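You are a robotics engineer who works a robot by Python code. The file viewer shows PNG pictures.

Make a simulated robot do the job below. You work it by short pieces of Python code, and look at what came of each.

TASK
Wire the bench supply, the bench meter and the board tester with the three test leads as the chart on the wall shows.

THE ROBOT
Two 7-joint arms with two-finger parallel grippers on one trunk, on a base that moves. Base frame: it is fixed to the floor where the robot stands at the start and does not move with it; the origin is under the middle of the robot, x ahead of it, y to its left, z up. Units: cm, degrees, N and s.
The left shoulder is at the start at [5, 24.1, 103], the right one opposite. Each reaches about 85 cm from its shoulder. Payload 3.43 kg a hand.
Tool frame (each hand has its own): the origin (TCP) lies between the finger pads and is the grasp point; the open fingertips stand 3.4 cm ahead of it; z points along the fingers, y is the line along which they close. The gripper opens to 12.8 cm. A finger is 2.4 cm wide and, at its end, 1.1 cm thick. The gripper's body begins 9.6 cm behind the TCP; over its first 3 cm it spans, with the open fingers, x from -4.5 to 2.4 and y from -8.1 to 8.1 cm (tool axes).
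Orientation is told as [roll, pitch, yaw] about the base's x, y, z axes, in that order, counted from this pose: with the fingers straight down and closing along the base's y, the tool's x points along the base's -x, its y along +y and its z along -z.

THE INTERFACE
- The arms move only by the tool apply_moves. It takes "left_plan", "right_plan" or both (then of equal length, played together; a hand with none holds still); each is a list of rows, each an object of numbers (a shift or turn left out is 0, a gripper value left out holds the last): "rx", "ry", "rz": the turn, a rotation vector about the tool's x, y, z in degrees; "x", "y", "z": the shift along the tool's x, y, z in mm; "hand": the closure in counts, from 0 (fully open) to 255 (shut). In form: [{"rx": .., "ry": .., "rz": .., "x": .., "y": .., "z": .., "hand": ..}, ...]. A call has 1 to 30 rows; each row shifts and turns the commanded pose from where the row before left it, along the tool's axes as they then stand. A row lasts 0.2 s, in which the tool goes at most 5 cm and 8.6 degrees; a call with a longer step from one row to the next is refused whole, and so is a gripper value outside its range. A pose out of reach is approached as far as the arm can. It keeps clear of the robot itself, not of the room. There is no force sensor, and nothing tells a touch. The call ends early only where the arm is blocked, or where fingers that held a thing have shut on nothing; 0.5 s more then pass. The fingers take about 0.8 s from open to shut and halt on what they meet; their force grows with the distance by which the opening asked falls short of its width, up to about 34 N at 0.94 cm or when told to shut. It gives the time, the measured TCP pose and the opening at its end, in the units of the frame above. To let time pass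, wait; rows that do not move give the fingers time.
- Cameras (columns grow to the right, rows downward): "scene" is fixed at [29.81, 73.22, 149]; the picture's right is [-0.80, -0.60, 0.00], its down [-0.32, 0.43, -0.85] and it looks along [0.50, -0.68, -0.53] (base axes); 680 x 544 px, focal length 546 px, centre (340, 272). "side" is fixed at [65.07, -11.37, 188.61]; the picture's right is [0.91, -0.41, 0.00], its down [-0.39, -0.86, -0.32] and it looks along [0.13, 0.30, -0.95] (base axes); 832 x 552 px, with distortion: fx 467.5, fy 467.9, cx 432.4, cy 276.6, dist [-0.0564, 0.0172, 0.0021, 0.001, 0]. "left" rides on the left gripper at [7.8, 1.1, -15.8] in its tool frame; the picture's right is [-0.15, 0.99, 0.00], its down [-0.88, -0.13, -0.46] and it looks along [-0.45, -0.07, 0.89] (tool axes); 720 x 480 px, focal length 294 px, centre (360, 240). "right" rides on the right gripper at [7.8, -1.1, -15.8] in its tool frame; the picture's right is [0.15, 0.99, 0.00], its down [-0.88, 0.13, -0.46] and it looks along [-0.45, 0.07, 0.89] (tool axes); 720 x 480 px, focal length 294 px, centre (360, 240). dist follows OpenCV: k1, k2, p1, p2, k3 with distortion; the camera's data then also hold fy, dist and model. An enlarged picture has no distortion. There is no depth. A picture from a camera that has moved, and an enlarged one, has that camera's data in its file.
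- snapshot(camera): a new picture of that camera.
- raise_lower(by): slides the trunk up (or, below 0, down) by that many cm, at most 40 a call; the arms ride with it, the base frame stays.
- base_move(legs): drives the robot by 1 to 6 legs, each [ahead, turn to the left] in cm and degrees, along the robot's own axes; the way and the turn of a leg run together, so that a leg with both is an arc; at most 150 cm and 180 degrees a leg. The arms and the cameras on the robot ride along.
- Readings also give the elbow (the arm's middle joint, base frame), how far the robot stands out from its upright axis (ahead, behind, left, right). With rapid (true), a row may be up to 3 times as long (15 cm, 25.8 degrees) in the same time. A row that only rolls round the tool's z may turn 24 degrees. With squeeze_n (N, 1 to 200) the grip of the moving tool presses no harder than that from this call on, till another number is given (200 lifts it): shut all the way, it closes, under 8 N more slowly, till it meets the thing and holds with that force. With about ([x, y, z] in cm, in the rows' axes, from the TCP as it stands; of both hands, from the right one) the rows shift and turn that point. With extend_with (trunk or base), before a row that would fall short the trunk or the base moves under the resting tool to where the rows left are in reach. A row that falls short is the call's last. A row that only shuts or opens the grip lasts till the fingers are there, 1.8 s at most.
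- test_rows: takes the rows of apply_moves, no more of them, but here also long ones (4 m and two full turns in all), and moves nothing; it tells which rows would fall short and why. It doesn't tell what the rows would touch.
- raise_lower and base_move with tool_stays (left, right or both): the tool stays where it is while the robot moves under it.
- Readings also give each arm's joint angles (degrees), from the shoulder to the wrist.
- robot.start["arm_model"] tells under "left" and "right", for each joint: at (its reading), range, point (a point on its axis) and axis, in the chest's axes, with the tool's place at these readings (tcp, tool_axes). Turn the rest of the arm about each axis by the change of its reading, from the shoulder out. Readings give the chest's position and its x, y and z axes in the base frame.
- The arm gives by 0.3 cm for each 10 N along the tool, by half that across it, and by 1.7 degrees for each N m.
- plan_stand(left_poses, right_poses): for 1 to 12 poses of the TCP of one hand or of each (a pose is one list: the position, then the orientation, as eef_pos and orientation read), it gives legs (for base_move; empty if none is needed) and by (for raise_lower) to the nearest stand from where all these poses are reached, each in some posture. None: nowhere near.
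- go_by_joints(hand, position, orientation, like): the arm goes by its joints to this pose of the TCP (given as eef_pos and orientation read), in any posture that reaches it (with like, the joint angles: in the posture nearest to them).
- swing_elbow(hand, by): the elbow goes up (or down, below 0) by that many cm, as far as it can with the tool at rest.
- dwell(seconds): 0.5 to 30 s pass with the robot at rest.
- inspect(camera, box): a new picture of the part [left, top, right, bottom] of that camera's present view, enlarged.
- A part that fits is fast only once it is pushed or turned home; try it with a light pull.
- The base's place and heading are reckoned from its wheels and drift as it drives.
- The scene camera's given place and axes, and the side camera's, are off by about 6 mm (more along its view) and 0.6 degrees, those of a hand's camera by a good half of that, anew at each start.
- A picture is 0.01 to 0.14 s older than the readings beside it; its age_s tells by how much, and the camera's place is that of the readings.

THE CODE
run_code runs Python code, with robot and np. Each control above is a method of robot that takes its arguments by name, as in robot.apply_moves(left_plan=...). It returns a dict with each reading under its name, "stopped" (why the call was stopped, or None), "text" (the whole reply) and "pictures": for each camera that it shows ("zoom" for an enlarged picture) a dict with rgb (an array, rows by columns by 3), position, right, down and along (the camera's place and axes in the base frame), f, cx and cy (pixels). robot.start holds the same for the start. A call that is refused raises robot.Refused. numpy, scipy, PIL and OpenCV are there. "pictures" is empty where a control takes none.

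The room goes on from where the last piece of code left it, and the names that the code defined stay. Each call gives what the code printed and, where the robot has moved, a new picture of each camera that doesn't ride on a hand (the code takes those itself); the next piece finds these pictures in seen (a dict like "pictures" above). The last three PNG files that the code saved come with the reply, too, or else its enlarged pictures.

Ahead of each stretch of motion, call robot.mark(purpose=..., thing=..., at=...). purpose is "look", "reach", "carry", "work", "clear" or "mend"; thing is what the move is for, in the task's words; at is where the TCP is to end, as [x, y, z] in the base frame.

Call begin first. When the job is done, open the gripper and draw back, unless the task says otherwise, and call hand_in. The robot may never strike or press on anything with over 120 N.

Request:
begin()

```text
The code runs in /workdir/runs/start0.
t: 0.0
left_eef_pos: [39.34, 20.07, 97.32]
left_orientation: [0.0, 0.0, 0.1]
left_gripper_width: 12.79
left_joint angles: [102.6, 45.4, -71.5, 108.7, -71.6, 112.6, -111.5]
left_elbow: [27.33, 44.88, 108.45]
right_eef_pos: [33.53, -15.94, 94.99]
right_orientation: [0.0, 0.0, 0.1]
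right_gripper_width: 12.79
right_joint angles: [93.0, 40.0, -60.6, 120.8, -70.7, 115.2, -94.2]
right_elbow: [29.79, -42.64, 105.3]
trunk travel left (down, up): [-20.2, 20.0]
robot x, y, heading: [0.2, 0.28, 0.4]
stands out: [43.8, 28.0, 51.6, 49.6]
chest position: [-0.1, -0.13, 103.13]
chest axes: [[1.0, 0.0, 0.0], [0.0, 1.0, 0.0], [0.0, 0.0, 1.0]]
at 0 s; pictures: scene, side
```

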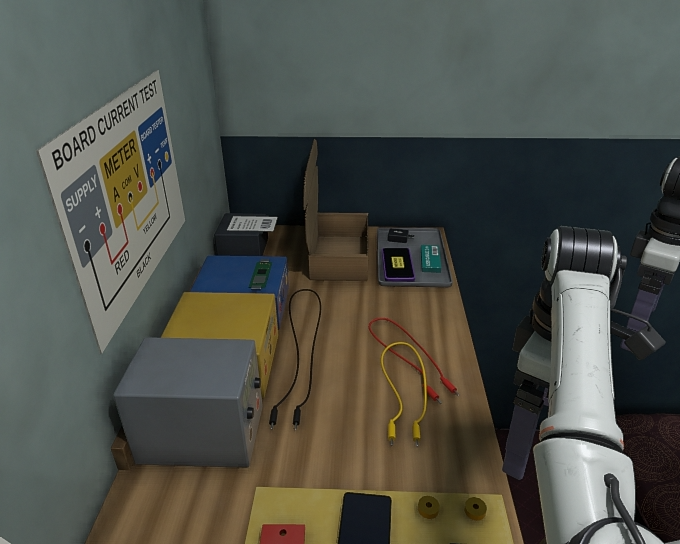

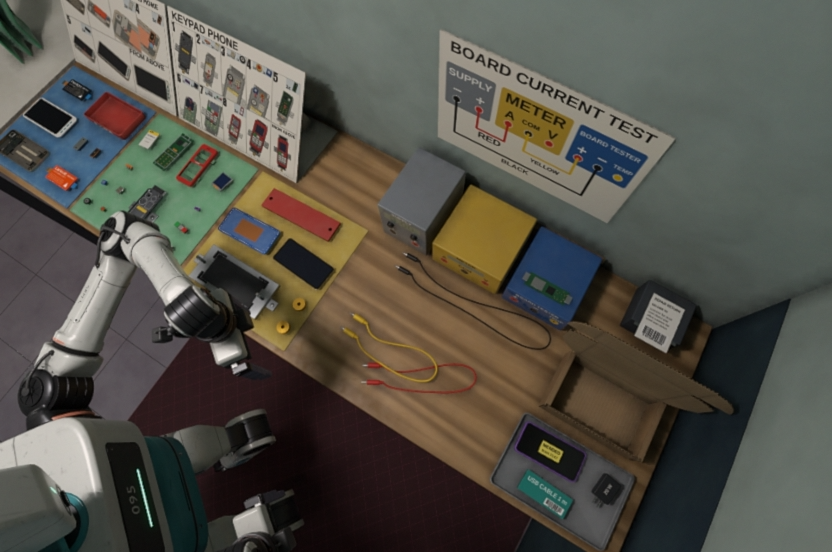

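```python
from PIL import Image
import json
print(robot.start.keys())
print(robot.start['text'])
print(robot.start['arm_model'])
def sv(p,name):
    Image.fromarray(np.asarray(p['rgb']).astype(np.uint8)).save(name)
r=robot.inspect(camera='side',box=[430,20,690,230]); p=r['pictures']['zoom']; sv(p,'chart.png'); print({k:v for k,v in p.items() if k!='rgb'},p['rgb'].shape)
r=robot.inspect(camera='side',box=[360,180,600,360]); p=r['pictures']['zoom']; sv(p,'inst.png')
r=robot.inspect(camera='side',box=[330,290,500,410]); p=r['pictures']['zoom']; sv(p,'leads.png')
```

```text
dict_keys(['stopped', 'text', 't', 'left_eef_pos', 'left_orientation', 'left_gripper_width', 'left_joint angles', 'left_elbow', 'right_eef_pos', 'right_orientation', 'right_gripper_width', 'right_joint angles', 'right_elbow', 'trunk travel left (down, up)', 'robot x, y, heading', 'stands out', 'chest position', 'chest axes', 'pictures', 'arm_model'])
t: 0.0
left_eef_pos: [39.34, 20.07, 97.32]
left_orientation: [0.0, 0.0, 0.1]
left_gripper_width: 12.79
left_joint angles: [102.6, 45.4, -71.5, 108.7, -71.6, 112.6, -111.5]
left_elbow: [27.33, 44.88, 108.45]
right_eef_pos: [33.53, -15.94, 94.99]
right_orientation: [0.0, 0.0, 0.1]
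right_gripper_width: 12.79
right_joint angles: [93.0, 40.0, -60.6, 120.8, -70.7, 115.2, -94.2]
right_elbow: [29.79, -42.64, 105.3]
trunk travel left (down, up): [-20.2, 20.0]
robot x, y, heading: [0.2, 0.28, 0.4]
stands out: [43.8, 28.0, 51.6, 49.6]
chest position: [-0.1, -0.13, 103.13]
chest axes: [[1.0, 0.0, 0.0], [0.0, 1.0, 0.0], [0.0, 0.0, 1.0]]
{'left': {'at': [102.64, 45.43, -71.48, 108.69, -71.56, 112.62, -111.46], 'range': [[-66.0, 170.0], [-23.0, 147.0], [-147.0, 147.0], [2.0, 144.0], [-164.0, 164.0], [-115.0, 115.0], [-172.0, 172.0]], 'point': [[5.0, 17.68, 0.0], [5.0, 24.12, 0.0], [11.37, 30.74, 1.43], [27.41, 44.87, 5.68], [32.34, 37.55, 9.95], [39.25, 20.03, 17.8], [39.25, 20.03, 12.3]], 'axis': [[0.0, -1.0, 0.0], [-0.2189, 0.0, 0.9758], [-0.6848, -0.7124, -0.1536], [0.4284, -0.2229, -0.8757], [-0.339, 0.8586, -0.3845], [0.9301, 0.3674, 0.0003], [-0.0002, -0.0002, 1.0]], 'slides': [False, False, False, False, False, False, False], 'tcp': [39.26, 20.04, -5.8], 'tool_axes': [[-1.0, -0.0016, -0.0002], [-0.0016, 1.0, 0.0002], [0.0002, 0.0002, -1.0]]}, 'right': {'at': [92.96, 39.95, -60.64, 120.8, -70.66, 115.16, -94.18], 'range': [[-66.0, 170.0], [-23.0, 147.0], [-147.0, 147.0], [2.0, 144.0], [-164.0, 164.0], [-115.0, 115.0], [-172.0, 172.0]], 'point': [[5.0, -17.67, 0.0], [5.0, -24.11, 0.0], [12.12, -30.09, 0.37], [29.8, -42.69, 2.26], [32.3, -34.44, 6.95], [33.65, -16.02, 15.62], [33.65, -16.02, 10.12]], 'axis': [[0.0, -1.0, 0.0], [0.0517, 0.0, -0.9987], [0.7656, -0.6422, 0.0396], [-0.3595, -0.3759, 0.8541], [0.0663, 0.9027, 0.4251], [-0.9973, 0.0731, 0.0002], [-0.0002, -0.0001, -1.0]], 'slides': [False, False, False, False, False, False, False], 'tcp': [33.64, -16.03, -7.98], 'tool_axes': [[-1.0, 0.0003, 0.0002], [0.0003, 1.0, -0.0001], [-0.0002, -0.0001, -1.0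]]}}
{'position': array([ 65.07, -11.37, 188.61]), 'right': array([ 0.9112, -0.4119,  0.    ]), 'down': array([-0.3896, -0.8621, -0.3241]), 'along': array([ 0.1335,  0.2954, -0.946 ]), 'f': 1177.8, 'cx': 84.9, 'cy': 667.7, 'age_s': 0.052} (550, 832, 3)
at 0 s; pictures: chart.png, inst.png, leads.png
```

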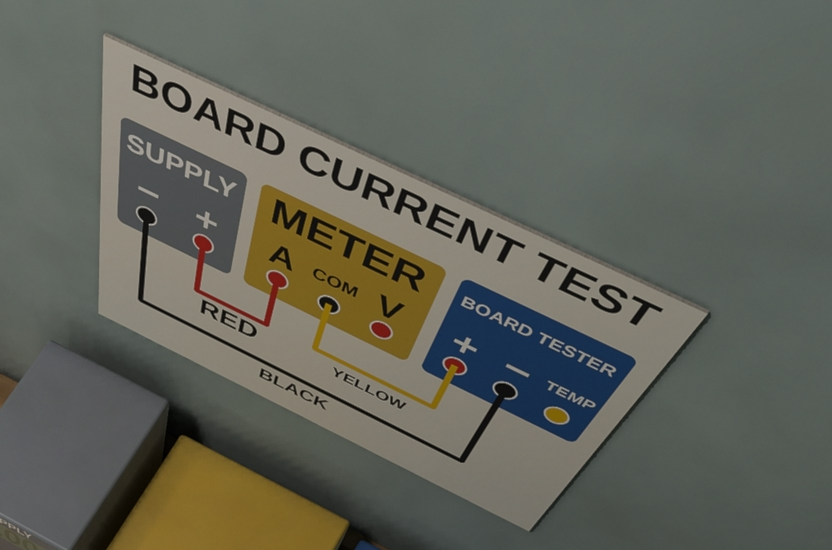

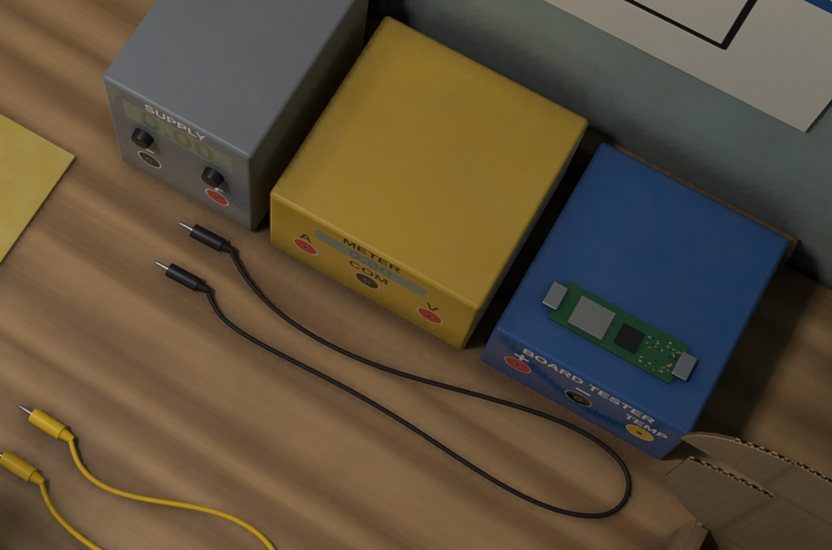

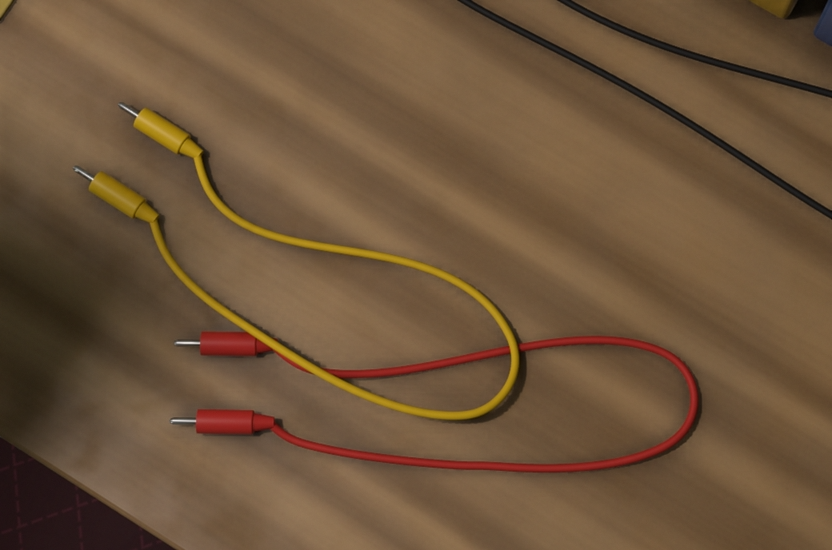

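```python
r=robot.inspect(camera='scene',box=[200,240,360,470]); zs1=r['pictures']['zoom']; sv(zs1,'s1.png'); print({k:v for k,v in zs1.items() if k!='rgb'},zs1['rgb'].shape)
r=robot.snapshot(camera='left'); pl=r['pictures']['left']; sv(pl,'l.png'); print({k:v for k,v in pl.items() if k!='rgb'})
r=robot.snapshot(camera='right'); pr=r['pictures']['right']; sv(pr,'r.png'); print({k:v for k,v in pr.items() if k!='rgb'})
for c in ['scene','side']: print({k:v for k,v in robot.start['pictures'][c].items() if k!='rgb'})
```

```text
{'position': array([ 29.81,  73.22, 149.  ]), 'right': array([-0.8035, -0.5953,  0.    ]), 'down': array([-0.3153,  0.4256, -0.8482]), 'along': array([ 0.5049, -0.6816, -0.5296]), 'f': 1291.3, 'cx': 481.9, 'cy': 75.7, 'age_s': 0.02} (544, 680, 3)
{'position': array([ 31.55,  21.1 , 112.93]), 'right': array([ 1.450e-01,  9.895e-01, -1.000e-04]), 'down': array([ 0.8806, -0.129 ,  0.4559]), 'along': array([ 0.4511, -0.0661, -0.89  ]), 'f': 294.3, 'cx': 360.0, 'cy': 240.0, 'age_s': 0.026}
{'position': array([ 25.98, -17.13, 110.73]), 'right': array([-0.1458,  0.9893,  0.0017]), 'down': array([0.8805, 0.129 , 0.4562]), 'along': array([ 0.4511,  0.068 , -0.8898]), 'f': 294.3, 'cx': 360.0, 'cy': 240.0, 'age_s': 0.037}
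{'position': array([ 29.81,  73.22, 149.  ]), 'right': array([-0.8035, -0.5953,  0.    ]), 'down': array([-0.3153,  0.4256, -0.8482]), 'along': array([ 0.5049, -0.6816, -0.5296]), 'f': 546.0, 'cx': 340.0, 'cy': 272.0, 'age_s': 0.02}
{'position': array([ 65.07, -11.37, 188.61]), 'right': array([ 0.9112, -0.4119,  0.    ]), 'down': array([-0.3896, -0.8621, -0.3241]), 'along': array([ 0.1335,  0.2954, -0.946 ]), 'f': 467.5, 'cx': 432.4, 'cy': 276.6, 'fy': 467.9, 'dist': array([-0.0564,  0.0172,  0.0021,  0.001 ,  0.    ]), 'model': 'radial', 'age_s': 0.052}
at 0 s; pictures: s1.png, l.png, r.png
```

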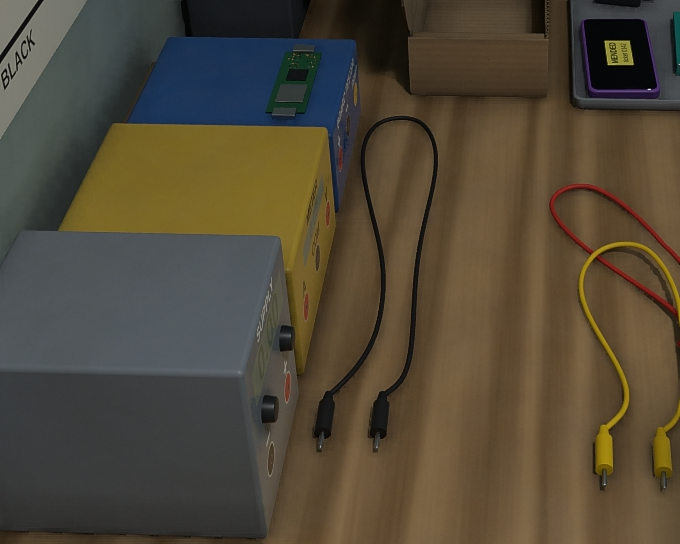

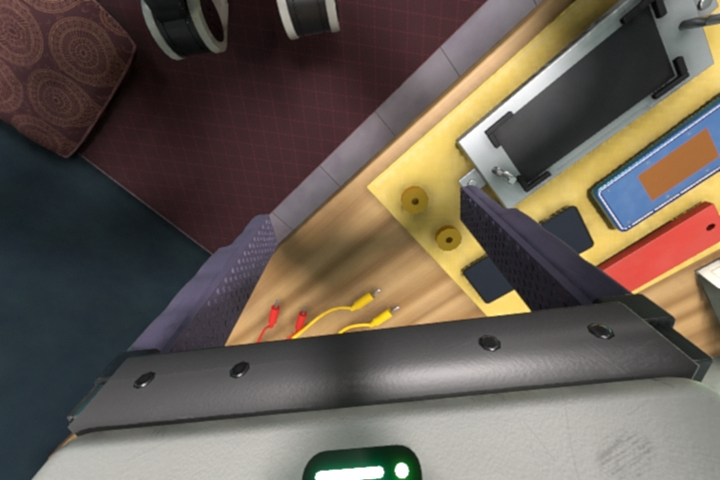

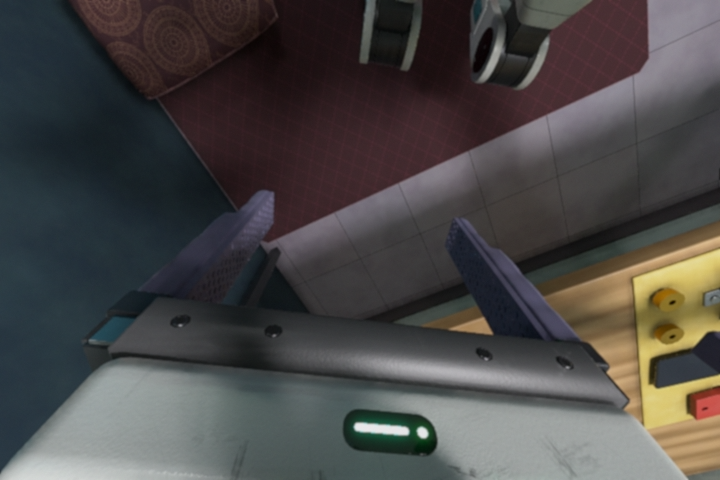

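```python
import cv2
from scipy.spatial.transform import Rotation as Rot
def ray(p,u,v):
    if 'dist' in p and p.get('dist') is not None:
        K=np.array([[p['f'],0,p['cx']],[0,p['fy'],p['cy']],[0,0,1]])
        x,y=cv2.undistortPoints(np.array([[[u,v]]],float),K,np.array(p['dist']))[0,0]
    else:
        x=(u-p['cx'])/p['f']; y=(v-p['cy'])/p['f']
    d=np.array(p['along'])+x*np.array(p['right'])+y*np.array(p['down'])
    return np.array(p['position'],float), d/np.linalg.norm(d)
def proj(p,X):
    d=np.array(X,float)-np.array(p['position'])
    z=d@np.array(p['along']); return np.array([p['cx']+p['f']*(d@np.array(p['right']))/z, p['cy']+p['f']*(d@np.array(p['down']))/z])
def tri(rays):
    A=np.zeros((3,3));b=np.zeros(3)
    for o,d in rays:
        M=np.eye(3)-np.outer(d,d);A+=M;b+=M@o
    X=np.linalg.solve(A,b)
    return X,[np.linalg.norm(np.cross(X-o,d)) for o,d in rays]
def onz(p,u,v,z):
    o,d=ray(p,u,v); return o+d*(z-o[2])/d[2]
def zoom(cam,box,name=None):
    p=robot.inspect(camera=cam,box=box)['pictures']['zoom']
    if name: sv(p,name)
    return p
A1=zoom('side',[335,300,425,400],'a1.png')
A2=zoom('scene',[370,365,470,455],'a2.png')
print({k:v for k,v in A1.items() if k!='rgb'},A1['rgb'].shape)
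print({k:v for k,v in A2.items() if k!='rgb'},A2['rgb'].shape)
```

```text
{'position': array([ 65.07, -11.37, 188.61]), 'right': array([ 0.9112, -0.4119,  0.    ]), 'down': array([-0.3896, -0.8621, -0.3241]), 'along': array([ 0.1335,  0.2954, -0.946 ]), 'f': 2560.0, 'cx': 704.3, 'cy': -128.3, 'age_s': 0.052} (550, 832, 3)
{'position': array([ 29.81,  73.22, 149.  ]), 'right': array([-0.8035, -0.5953,  0.    ]), 'down': array([-0.3153,  0.4256, -0.8482]), 'along': array([ 0.5049, -0.6816, -0.5296]), 'f': 3300.0, 'cx': -143.6, 'cy': -562.1, 'age_s': 0.02} (544, 680, 3)
at 0 s; pictures: a1.png, a2.png
```

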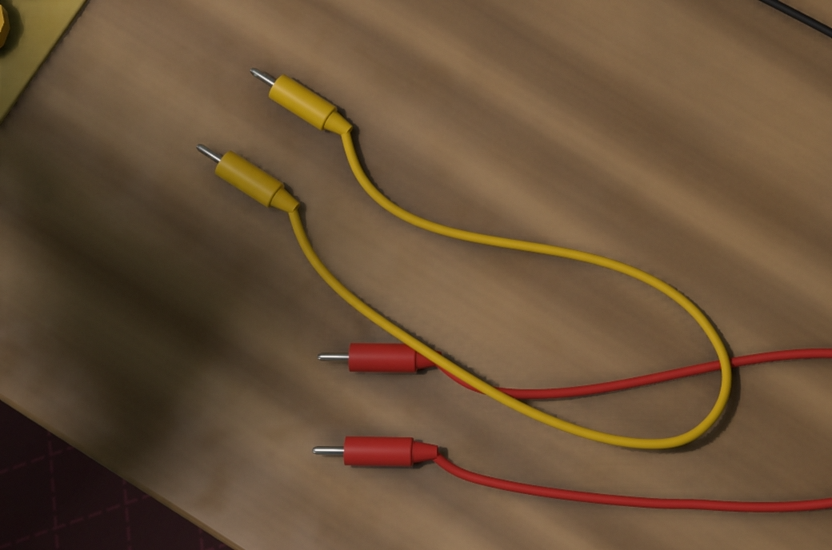

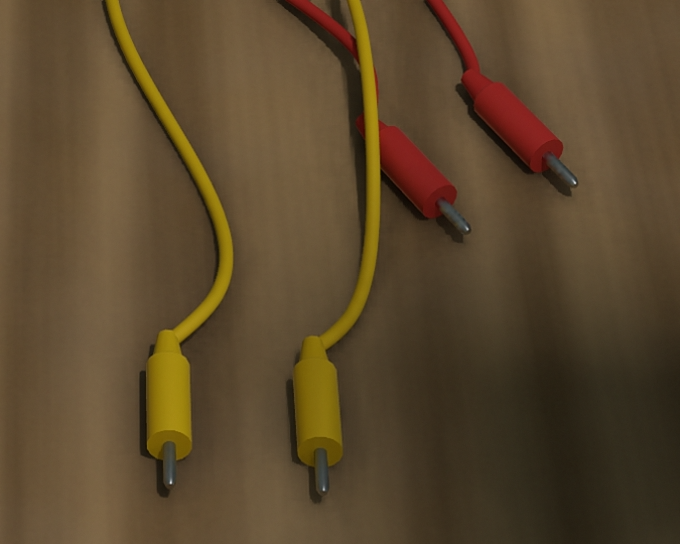

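```python
B1=zoom('side',[370,195,500,290],'b1.png')
B2=zoom('scene',[225,340,325,440],'b2.png')
```

```text
at 0 s; pictures: b1.png, b2.png
```

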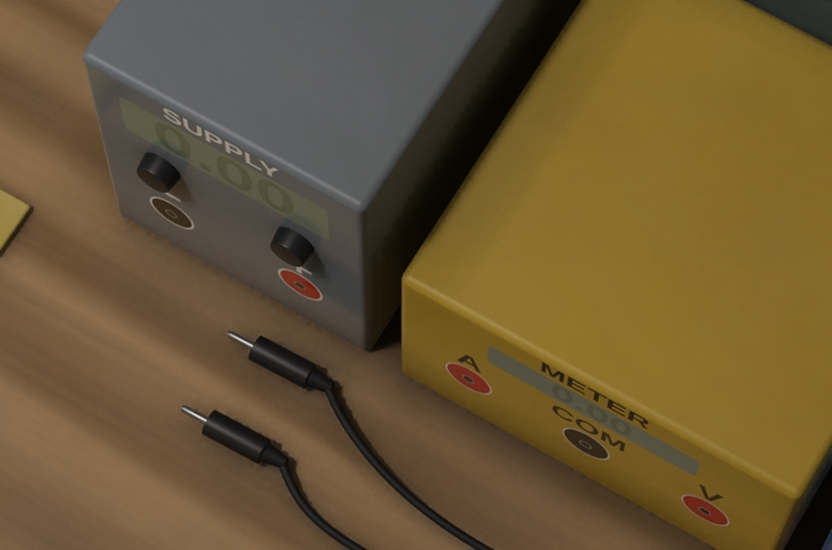

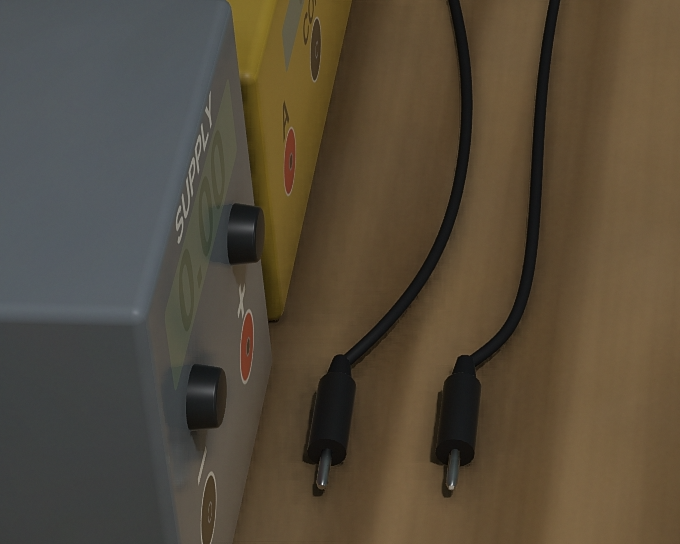

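```python
C1=zoom('side',[430,230,580,335],'c1.png')
C2=zoom('scene',[230,255,330,385],'c2.png')
```

```text
at 0 s; pictures: c1.png, c2.png
```

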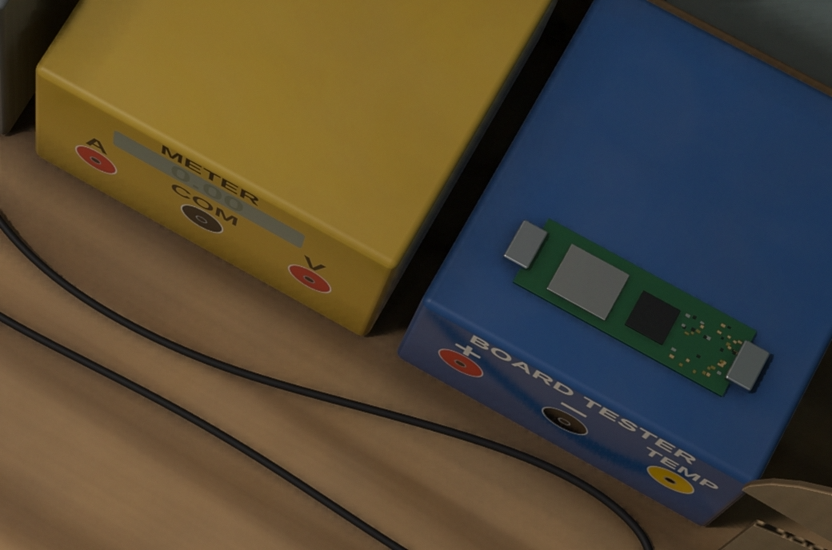

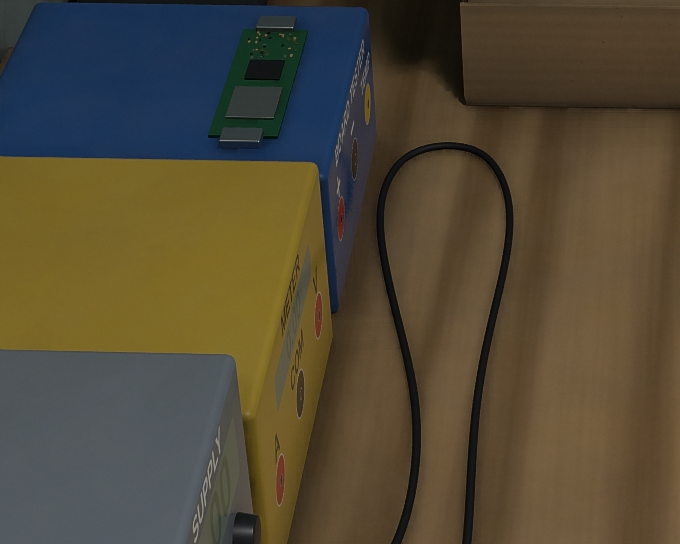

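```python
np.set_printoptions(precision=2,suppress=True,linewidth=150)
obs={
'Y1tip':[(A1,251,71),(A2,169.5,487)],
'Y1front':[(A1,275,84),(A2,169.5,447)],
'Y1back':[(A1,350,129),(A2,167,334)],
'Y2tip':[(A1,198,147),(A2,323,493)],
'Y2front':[(A1,222,161),(A2,320.5,453)],
'Y2back':[(A1,297,206),(A2,312,340)],
'R1tip':[(A1,319,357),(A2,467,231)],
'R1front':[(A1,349,357),(A2,440,202)],
'R2tip':[(A1,314,450.5),(A2,575,184)],
'R2front':[(A1,345,450.5),(A2,546,156)],
'R2back':[(A1,437,452),(A2,469,75)],
'K1tip':[(B1,228,333),(B2,321.5,488)],
'K1front':[(B1,254,347),(B2,326,449)],
'K1back':[(B1,331,386),(B2,340,359)],
'K2tip':[(B1,181,408),(B2,451.5,488)],
'K2front':[(B1,208,422),(B2,455,449)],
'K2back':[(B1,286,461),(B2,465,359)],
'S-':[(B1,171.5,213),(B2,209,510)],
'S+':[(B1,300,285),(B2,247.5,346)],
'MA':[(B1,469,378),(B2,290.5,161)],
'MCOM':[(B1,585.5,443.5),(B2,316,49)],
'MV':[(C1,309.5,278),(C2,319,316)],
'T+':[(C1,460.5,363),(C2,341,219)],
'T-':[(C1,565,420.5),(C2,354.5,158)],
'TT':[(C1,670,479.5),(C2,367.5,104)],
'knobL':[(B1,152,177),(B2,220,397)],
'knobR':[(B1,286,252),(B2,258,234)],
'StopL':[(B1,85,57),(B2,138,316)],
'StopR':[(B1,361,208),(C2,232,357)],
'MtopL':[(B1,404,277),(B2,247,80)],
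'MtopR':[(C1,392,267),(C2,317,164)],
'MbotL':[(B1,404,371),(B2,277,319)],
'MbotR':[(C1,366,336),(C2,333,338)],
'TbotL':[(C1,400,356),(C2,337,311)],
}
P={}
for k,v in obs.items():
    X,e=tri([ray(*a) for a in v]); P[k]=X; print(k,X,np.round(e,2))
```

```text
Y1tip [58.24 21.9  80.76] [0.41 0.41]
Y1front [58.94 20.88 80.87] [0.46 0.46]
Y1back [61.1  17.66 80.91] [0.52 0.52]
Y2tip [54.95 19.71 80.76] [0.41 0.41]
Y2front [55.65 18.68 80.84] [0.44 0.44]
Y2back [57.81 15.49 80.9 ] [0.51 0.51]
R1tip [56.34  9.22 80.74] [0.46 0.46]
R1front [57.48  8.7  80.76] [0.47 0.47]
R2tip [54.73  5.74 80.73] [0.48 0.48]
R2front [55.9   5.21 80.73] [0.47 0.47]
R2back [59.31  3.56 80.78] [0.52 0.52]
K1tip [75.64 30.8  80.86] [0.56 0.56]
K1front [76.41 29.7  81.03] [0.53 0.53]
K1back [78.65 26.7  80.98] [0.58 0.58]
K2tip [72.5  28.5  80.86] [0.52 0.52]
K2front [73.29 27.39 81.02] [0.52 0.52]
K2back [75.54 24.4  80.98] [0.6 0.6]
S- [75.29 35.42 84.34] [0.53 0.53]
S+ [78.88 30.19 84.26] [0.57 0.57]
MA [83.51 23.48 84.23] [0.64 0.64]
MCOM [86.64 18.9  84.23] [0.65 0.65]
MV [89.8  14.32 84.18] [0.7 0.7]
T+ [94.14  7.99 84.15] [0.72 0.72]
T- [97.07  3.72 84.24] [0.74 0.74]
TT [99.97 -0.52 84.2 ] [0.77 0.77]
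knobL [74.68 35.12 88.92] [0.57 0.57]
knobR [78.3  29.87 88.86] [0.59 0.59]
StopL [73.77 38.14 94.88] [0.47 0.47]
StopR [80.79 27.83 94.91] [0.57 0.57]
MtopL [81.91 26.35 90.38] [0.57 0.57]
MtopR [91.7  11.76 90.44] [0.69 0.69]
MbotL [81.84 26.23 80.42] [0.59 0.59]
MbotR [91.79 11.64 80.26] [0.8 0.8]
TbotL [92.79 10.13 80.46] [0.73 0.73]
at 0 s; pictures: none, as the robot has not moved
```

```python
G1=zoom('scene',[470,290,620,490],'g1.png')
G2=zoom('scene',[590,190,680,370],'g2.png')
G3=zoom('side',[140,270,310,400],'g3.png')
```

```text
at 0 s; pictures: g1.png, g2.png, g3.png
```

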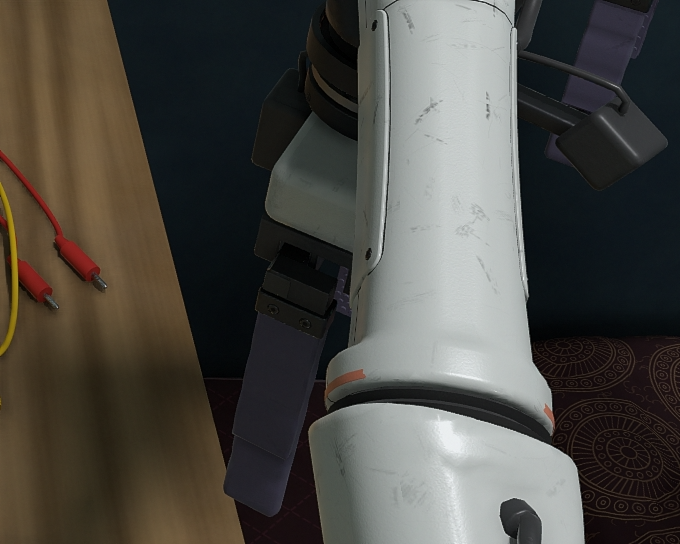

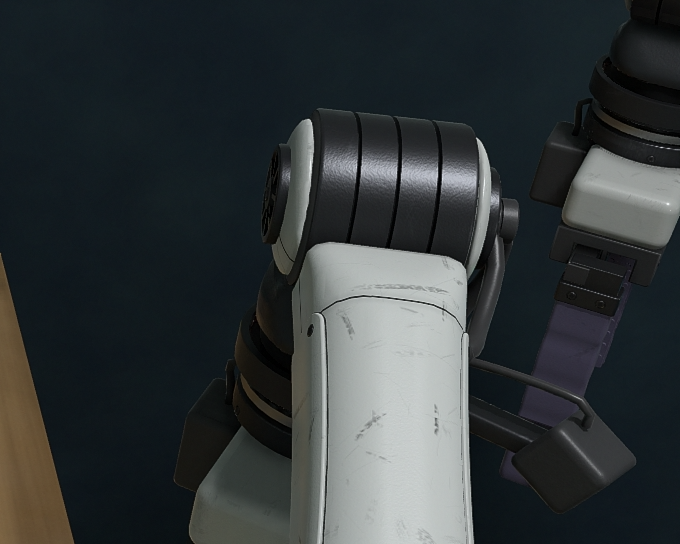

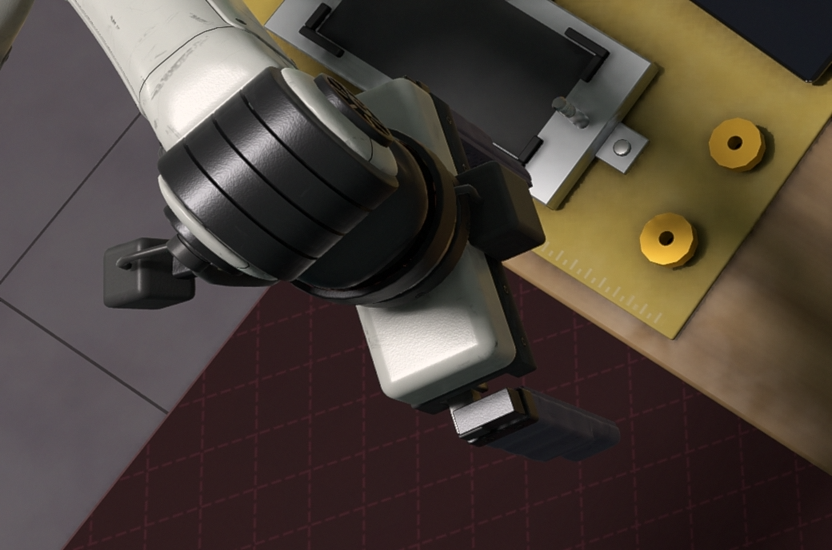

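```python
G4=zoom('right',[70,170,340,380],'g4.png')
G5=zoom('right',[400,200,660,420],'g5.png')
G6=zoom('side',[200,470,330,552],'g6.png')
```

```text
at 0 s; pictures: g4.png, g5.png, g6.png
```

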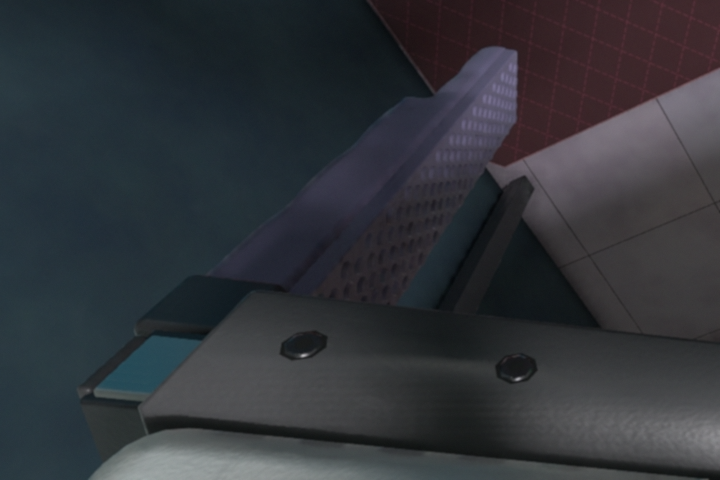

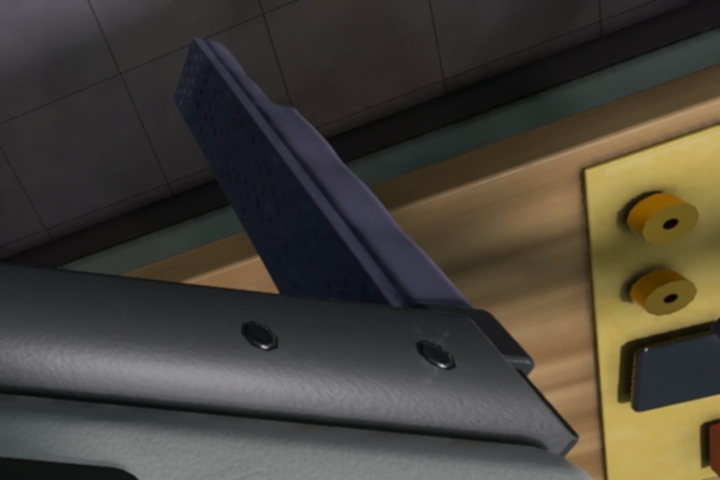

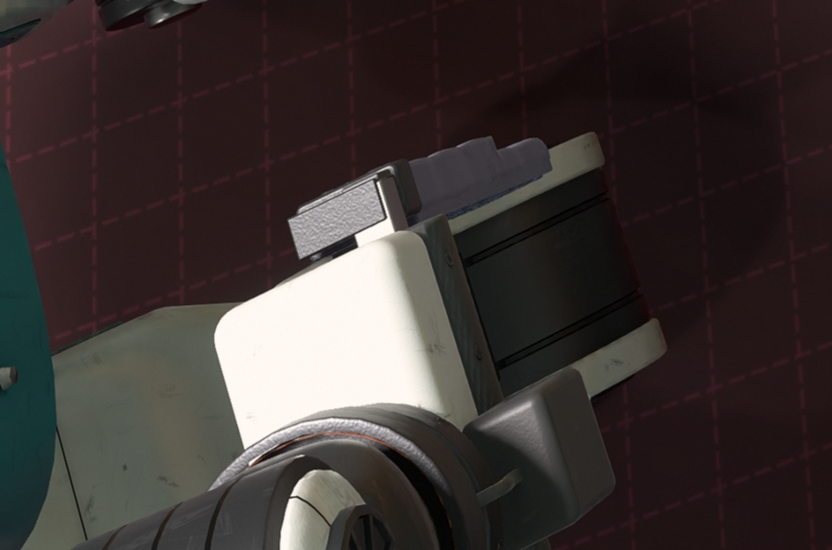

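```python
R0=np.diag([-1.,1,-1])
def ori2R(o): return Rot.from_euler('xyz',o,degrees=True).as_matrix()@R0
def R2ori(R): return Rot.from_matrix(R@R0.T).as_euler('xyz',degrees=True)
st=robot.start
def pose(r,h='right'): return np.array(r[h+'_eef_pos'],float), ori2R(r[h+'_orientation'])
pR,RR=pose(st); pL,RL=pose(st,'left')
def toolray(p,u,v,T):
    o,d=ray(p,u,v); return T[1].T@(o-T[0]), T[1].T@d
def onplane(od,ax,val):
    o,d=od; return o+d*(val-o[ax])/d[ax]
T=(pR,RR)
print('cam in tool',RR.T@(pr['position']-pR),RR.T@pr['right'],RR.T@pr['down'],RR.T@pr['along'])
for nm,a,ax,val in [('tipL+x',(G4,517,51),1,-6.4),('tipL-x',(G4,517,123),1,-6.4),('tipR+x',(G5,194,39),1,6.4),('tipR-x',(G5,174,100),1,6.4),
  ('railL',(G4,252,291),2,-9.6),('railR',(G5,465,313),2,-9.6),('railL x',(G4,252,291),0,2.2),('railR x',(G5,465,313),0,2.2),('railLback',(G4,140,406),0,2.2),('railRback',(G5,578,438),0,2.2),
  ('padbaseL',(G4,313,297),1,-6.4),('padbaseL-x',(G4,398,303),1,-6.4),('step',(G4,405,97),0,1.2),('stepin',(G4,435,96),0,1.2),('outbase',(G4,207,276),0,1.2),('mount',(G4,190,276),0,1.3),('mount2',(G4,137,322),0,1.3),('carr',(G4,80,387),0,1.3),('tipout',(G4,487,47),0,1.1)]:
    print(nm,onplane(toolray(*a,T),ax,val))
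HD=np.degrees(np.arctan2(*(P['S-']-P['TT'])[[1,0]]))-90; print(HD)
def B(X,hd=None):
    a=np.radians(HD if hd is None else hd); c,s=np.cos(a),np.sin(a); X=np.array(X,float); return np.array([c*X[0]+s*X[1],-s*X[0]+c*X[1],X[2]])
def Binv(X,hd=None): return B(X,-(HD if hd is None else hd))
for k in P: print(k,B(P[k]))
S0=st['pictures']['side']; C0=st['pictures']['scene']
print('edge',B(onz(S0,300,373,80.2)),B(onz(S0,520,510,80.2)),B(onz(C0,500,460,80.2)),B(onz(C0,443,227,80.2)))
print('wall',B(onz(S0,712,327,80.2)),B(onz(S0,530,520,0)))
print('wheels',onz(S0,275,440,8),onz(S0,303,520,8))
print('ottoman',B(onz(pr,150,97,40)),B(onz(pr,277,15,40)),B(onz(pl,65,157,40)),B(onz(pl,135,45,40)))
print(B(tri([ray(pr,150,97),ray(pl,65,157)])[0]),B(tri([ray(pr,277,15),ray(pl,135,45)])[0]))
```

```text
cam in tool [  7.55  -1.18 -15.74] [ 0.14  0.99 -0.  ] [-0.88  0.13 -0.46] [-0.45  0.07  0.89]
tipL+x [ 0.04 -6.4   4.92]
tipL-x [-2.55 -6.4   5.04]
tipR+x [0.67 6.4  3.  ]
tipR-x [-1.57  6.4   3.06]
railL [ 2.03 -5.68 -9.6 ]
railR [ 2.04  5.95 -9.6 ]
railL x [ 2.2  -5.54 -9.79]
railR x [ 2.2   5.74 -9.78]
railLback [  2.2   -5.54 -11.41]
railRback [  2.2    5.81 -11.47]
padbaseL [ 0.02 -6.4  -7.36]
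padbaseL-x [-2.39 -6.4  -4.57]
step [ 1.2  -7.01 -2.11]
stepin [ 1.2  -6.47 -1.85]
outbase [ 1.2  -7.04 -8.49]
mount [ 1.3  -7.14 -8.64]
mount2 [ 1.3  -7.15 -9.53]
carr [  1.3   -7.   -10.53]
tipout [ 1.1  -6.47  1.99]
34.4746589201288
Y1tip [ 60.41 -14.91  80.76]
Y1front [ 60.4  -16.15  80.87]
Y1back [ 60.36 -20.03  80.91]
Y2tip [ 56.45 -14.85  80.76]
Y2front [ 56.45 -16.1   80.84]
Y2back [ 56.43 -19.95  80.9 ]
R1tip [ 51.67 -24.29  80.74]
R1front [ 52.31 -25.37  80.76]
R2tip [ 48.37 -26.25  80.73]
R2front [ 49.03 -27.35  80.73]
R2back [ 50.9  -30.64  80.78]
K1tip [ 79.79 -17.42  80.86]
K1front [ 79.8  -18.77  81.03]
K1back [ 79.95 -22.51  80.98]
K2tip [ 75.9  -17.54  80.86]
K2front [ 75.92 -18.9   81.02]
K2back [ 76.08 -22.64  80.98]
S- [ 82.11 -13.41  84.34]
S+ [ 82.12 -19.76  84.26]
MA [ 82.14 -27.92  84.23]
MCOM [ 82.12 -33.46  84.23]
MV [ 82.14 -39.03  84.18]
T+ [ 82.13 -46.7   84.15]
T- [ 82.13 -51.87  84.24]
TT [ 82.11 -57.02  84.2 ]
knobL [ 81.44 -13.32  88.92]
knobR [ 81.45 -19.69  88.86]
StopL [ 82.4  -10.31  94.88]
StopR [ 82.36 -22.79  94.91]
MtopL [ 82.44 -24.65  90.38]
MtopR [ 82.25 -42.21  90.44]
MbotL [ 82.31 -24.7   80.42]
MbotR [ 82.26 -42.36  80.26]
TbotL [ 82.23 -44.17  80.46]
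edge [ 43.14 -13.    80.2 ] [ 44.   -69.79  80.2 ] [ 43.5  -13.11  80.2 ] [ 42.59 -90.93  80.2 ]
wall [102.92 -91.02  80.2 ] [ 40.54 -91.98   0.  ]
wheels [11.48 11.05  8.  ] [ 11.88 -18.45   8.  ]
ottoman [ -6.82 -70.12  40.  ] [ -6.8  -37.55  40.  ] [ -0.07 -63.1   40.  ] [  0.16 -29.22  40.  ]
[-13.56 -85.23  14.18] [-14.68 -40.92  10.88]
at 0 s; pictures: none, as the robot has not moved
```

```python
from scipy.spatial.transform import Slerp
print('wheel',tri([ray(pr,390,68),ray(pl,200,57)]),tri([ray(pr,505,88),ray(pl,315,36)]))
print('box',B(onz(C0,311,279,80.25)),B(onz(C0,367,279,80.25)))
print('flap',B(tri([ray(C0,316,140),ray(S0,700,385)])[0]),tri([ray(C0,316,140),ray(S0,575,325)]),B(tri([ray(C0,304,195),ray(S0,572,322)])[0]))
def Rz(a): return Rot.from_euler('z',a,degrees=True).as_matrix()
def Ry(a): return Rot.from_euler('y',a,degrees=True).as_matrix()
def Rx(a): return Rot.from_euler('x',a,degrees=True).as_matrix()
def toolR(head,tilt=25,roll=0): return Rz(head)@Rx(roll)@Ry(-tilt)@R0
def grasp_pose(front,head,tilt=25,roll=0,sr=2.65,depth=0.5):
    R=toolR(head,tilt,roll); F=Rz(head)@Rx(roll)
    corner=np.array(front)+F@np.array([-sr,0,-depth])
    return corner-R@np.array([1.2,0,3.4]),R
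def row(a,b,hand=None):
    d=a[1].T@(b[0]-a[0])*10; rv=Rot.from_matrix(a[1].T@b[1]).as_rotvec(degrees=True)
    r=dict(x=float(d[0]),y=float(d[1]),z=float(d[2]),rx=float(rv[0]),ry=float(rv[1]),rz=float(rv[2]))
    if hand is not None: r['hand']=float(hand)
    return r
print(toolR(0),toolR(90,25,-8))
def up(T,h): return (T[0]+np.array([0,0,h]),T[1])
def trystand(ahead,turn,dz):
    a=np.radians(turn); c=np.array([ahead*np.sin(a)/a,ahead*(1-np.cos(a))/a,dz]); Rb=Rz(turn)
    seq=[]
    for g,h,s in [('K2front',127,'T-'),('K1front',127,'S-'),('Y2front',124.5,'T+'),('Y1front',124.5,'MCOM'),('R2front',155,'MA'),('R1front',155,'S+')]:
        G=grasp_pose(P[g],h); I=grasp_pose(P[s],HD)
        seq+=[up(G,6),G,up(G,5),I]
    seq=[(Rb.T@(p-c),Rb.T@R) for p,R in seq]
    cur=(pR,RR); 
    for part in (seq[:12],seq[12:]):
        rows=[];cur=(pR,RR)
        for s in part: rows.append(row(cur,s)); cur=s
        print(ahead,turn,dz,robot.test_rows(right_plan=rows)['text'])
trystand(18,34.5,0); trystand(18,34.5,12)
```

```text
wheel (array([ 20.95, -11.39,  40.22]), [np.float64(0.2585521036705397), np.float64(0.2585521036705381)]) (array([20.98, 13.39, 40.66]), [np.float64(0.3024021773786953), np.float64(0.3024021773786834)])
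box [ 76.61 -63.24  80.25] [ 63.57 -63.7   80.25]
flap [ 76.96 -81.2  107.81] (array([ 93.2 ,  -5.23, 115.38]), [np.float64(0.32390085489091563), np.float64(0.32390085489091036)]) [ 77.36 -57.95 103.96]
[[-0.91  0.    0.42]
 [ 0.    1.    0.  ]
 [-0.42  0.   -0.91]] [[ 0.06 -0.99  0.13]
 [-0.91  0.    0.42]
 [-0.42 -0.14 -0.9 ]]
18 34.5 0 right hand would fall short: row 1, 2, 3, 4, 5, 6, 7, 8, 9, 10, 11, 12 (row 1: joint 7 at its end (1 is at the shoulder); short by 11.7 cm and 44.0 degrees; another posture of the arm reaches the last pose; with extend_with the robot looks for a place from which the rows are in reach)
18 34.5 0 right hand would fall short: row 1, 2, 3, 4, 5, 6, 7, 8, 9, 10, 11, 12 (row 1: joint 7 at its end (1 is at the shoulder); short by 3.4 cm and 28.0 degrees; another posture of the arm reaches the last pose; with extend_with the robot looks for a place from which the rows are in reach)
18 34.5 12 right hand would fall short: row 1, 2, 3, 4, 5, 6, 7, 8, 9, 10, 11, 12 (row 1: joint 7 at its end (1 is at the shoulder); short by 14.1 cm and 44.0 degrees; another posture of the arm reaches the last pose; with extend_with the robot looks for a place from which the rows are in reach)
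18 34.5 12 right hand would fall short: row 1, 2, 3, 4, 5, 6, 7, 8, 9, 10, 11, 12 (row 1: joint 7 at its end (1 is at the shoulder); short by 6.6 cm and 31.0 degrees; another posture of the arm reaches the last pose; with extend_with the robot looks for a place from which the rows are in reach)
at 0 s; pictures: scene, side
```

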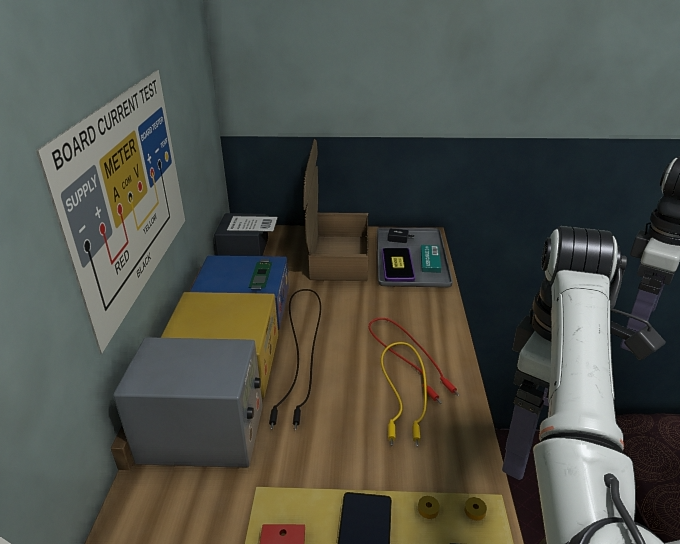

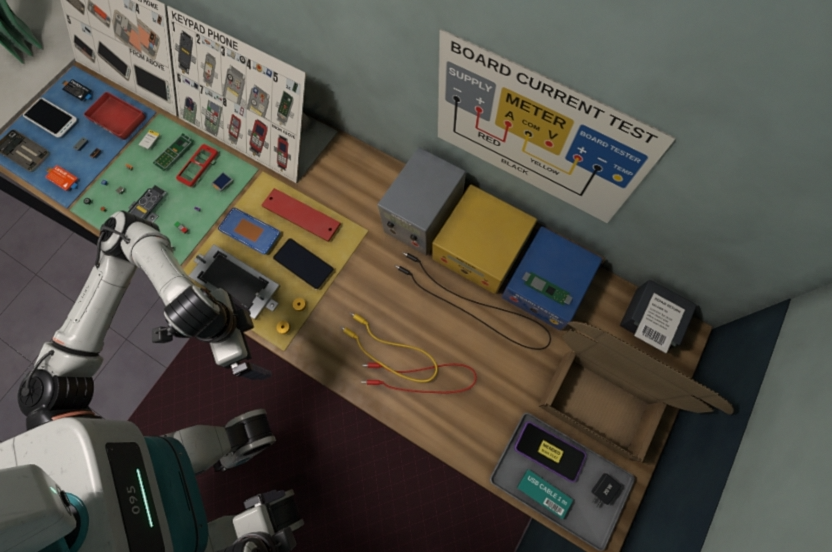

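```python
def toolR(head,tilt=20,roll=0): return Rz(head)@Rx(roll)@Ry(-tilt)@Rz(180)@R0
def grasp_pose(front,head,tilt=20,roll=0,sr=2.7,depth=0.52):
    R=toolR(head,tilt,roll); F=Rz(head)@Rx(roll)
    corner=np.array(front)+F@np.array([-sr,0,-depth])
    return corner-R@np.array([-1.2,0,3.4]),R
def trystand(ahead,turn,dz):
    a=np.radians(turn); c=np.array([ahead*np.sin(a)/a,ahead*(1-np.cos(a))/a,dz]); Rb=Rz(turn)
    seq=[]
    for g,h,s in [('K2front',127,'T-'),('K1front',127,'S-'),('Y1front',124.5,'T+'),('Y2front',124.5,'MCOM'),('R1front',155,'MA'),('R2front',155,'S+')]:
        G=grasp_pose(P[g],h); I=grasp_pose(P[s],HD)
        seq+=[up(G,8),G,up(G,5),I]
    seq=[(Rb.T@(p-c),Rb.T@R) for p,R in seq]
    for part in (seq[:12],seq[12:]):
        rows=[];cur=(pR,RR)
        for s in part: rows.append(row(cur,s)); cur=s
        print(ahead,turn,dz,B(c),robot.test_rows(right_plan=rows)['text'])
for a in [(18,34.5,0),(22,34.5,0),(14,34.5,0),(22,20,0),(26,10,0),(18,34.5,10)]: trystand(*a)
F1=zoom('side',[520,290,750,470],'f1.png'); F2=zoom('scene',[250,130,400,300],'f2.png')
```

```text
18 34.5 0 [16.93 -5.25  0.  ] every row is in reach
18 34.5 0 [16.93 -5.25  0.  ] every row is in reach
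22 34.5 0 [20.7  -6.42  0.  ] every row is in reach
22 34.5 0 [20.7  -6.42  0.  ] every row is in reach
14 34.5 0 [13.17 -4.08  0.  ] right hand would fall short: row 5, 6, 7, 8 (row 5: the arm is stretched; short by 5.3 cm and 15.0 degrees; another posture of the arm reaches the last pose; with extend_with the robot looks for a place from which the rows are in reach)
14 34.5 0 [13.17 -4.08  0.  ] every row is in reach
22 20 0 [19.92 -9.07  0.  ] right hand would fall short: row 5, 6, 7 (row 5: the arm is stretched; short by 3.2 cm and 9.0 degrees; another posture of the arm reaches the last pose; with extend_with the robot looks for a place from which the rows are in reach)
22 20 0 [19.92 -9.07  0.  ] every row is in reach
26 10 0 [ 22.61 -12.78   0.  ] right hand would fall short: row 1, 3, 5, 6, 7, 8, 9, 10, 11, 12 (row 1: the arm would meet the robot's body; short by 0.7 cm and 1.0 degrees; another posture of the arm reaches the last pose; with extend_with the robot looks for a place from which the rows are in reach)
26 10 0 [ 22.61 -12.78   0.  ] every row is in reach
18 34.5 10 [16.93 -5.25 10.  ] every row is in reach
18 34.5 10 [16.93 -5.25 10.  ] every row is in reach
at 0 s; pictures: scene, side, f1.png, f2.png
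```

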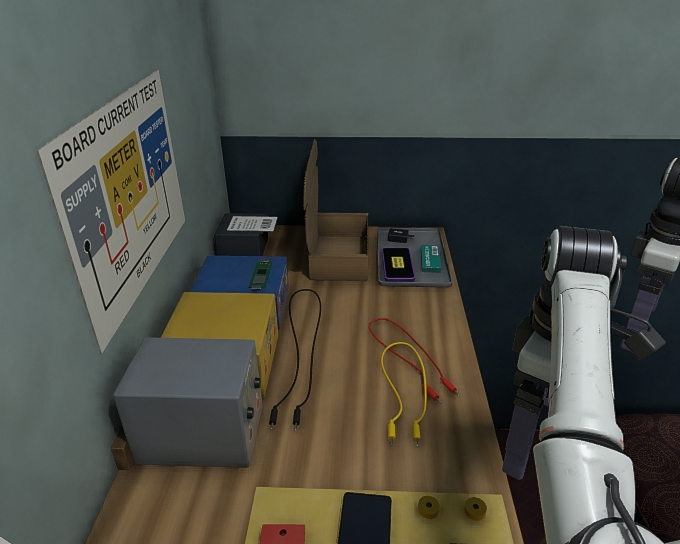

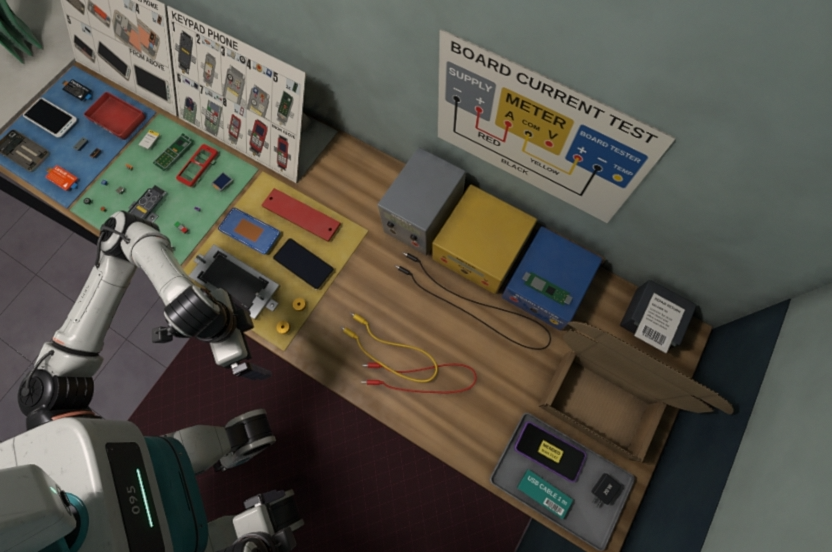

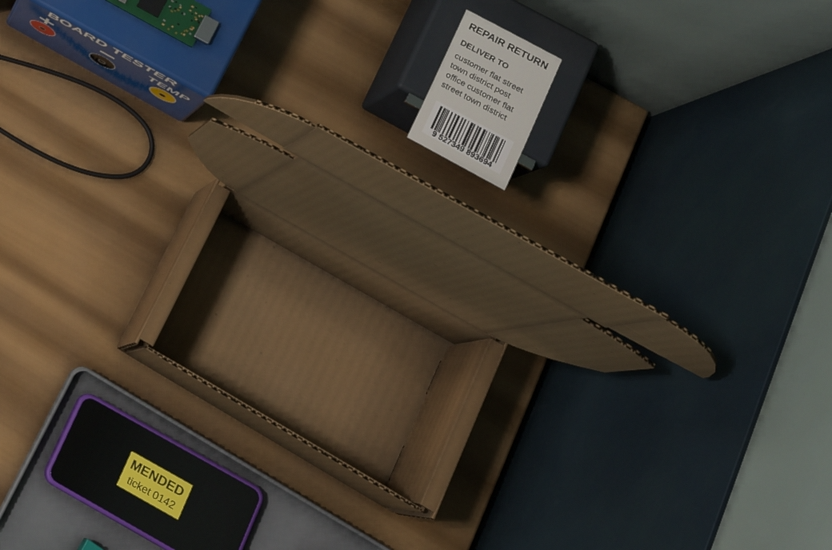

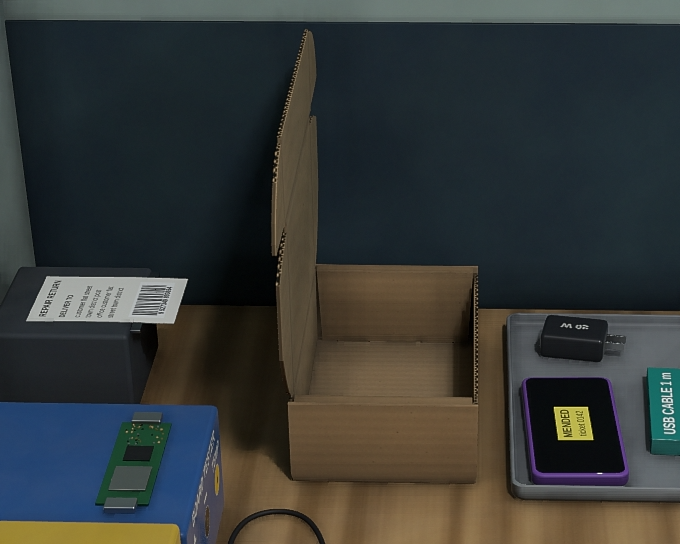

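```python
for a,b in [((205,100),(276,255)),((208,119),(281,281)),((189,141),(283,362))]:
    X,e=tri([ray(F1,*a),ray(F2,*b)]); print('flap',B(X),np.round(e,2))
a=np.radians(34.5); c=np.array([21.5*np.sin(a)/a,21.5*(1-np.cos(a))/a,0])
robot.mark(purpose='reach',thing='black test lead',at=[float(x) for x in c+Rz(34.5)@pR])
r=robot.base_move(legs=[[21.5,34.5]]); print(r['text']); last=r
```

```text
flap [ 77.53 -57.79 100.89] [0.75 0.75]
flap [ 77.35 -58.83  98.51] [0.72 0.72]
flap [ 77.43 -59.27  92.23] [0.7 0.7]
t: 2.2
left_eef_pos: [40.92, 45.53, 97.12]
left_orientation: [0.0, 0.0, 35.2]
left_gripper_width: 12.79
left_joint angles: [102.6, 45.4, -71.5, 108.7, -71.6, 112.6, -111.4]
left_elbow: [17.16, 59.08, 108.61]
right_eef_pos: [57.11, 12.8, 94.91]
right_orientation: [0.1, 0.0, 35.1]
right_gripper_width: 12.79
right_joint angles: [93.0, 39.9, -60.6, 120.9, -70.6, 115.2, -94.1]
right_elbow: [69.74, -11.26, 105.52]
trunk travel left (down, up): [-20.2, 20.0]
robot x, y, heading: [20.13, 6.33, 35.0]
stands out: [43.8, 28.0, 51.6, 49.6]
chest position: [20.57, 6.53, 103.01]
chest axes: [[0.8177, 0.5757, -0.0002], [-0.5757, 0.8177, 0.0], [0.0001, 0.0001, 1.0]]
at 2 s; pictures: scene, side
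```

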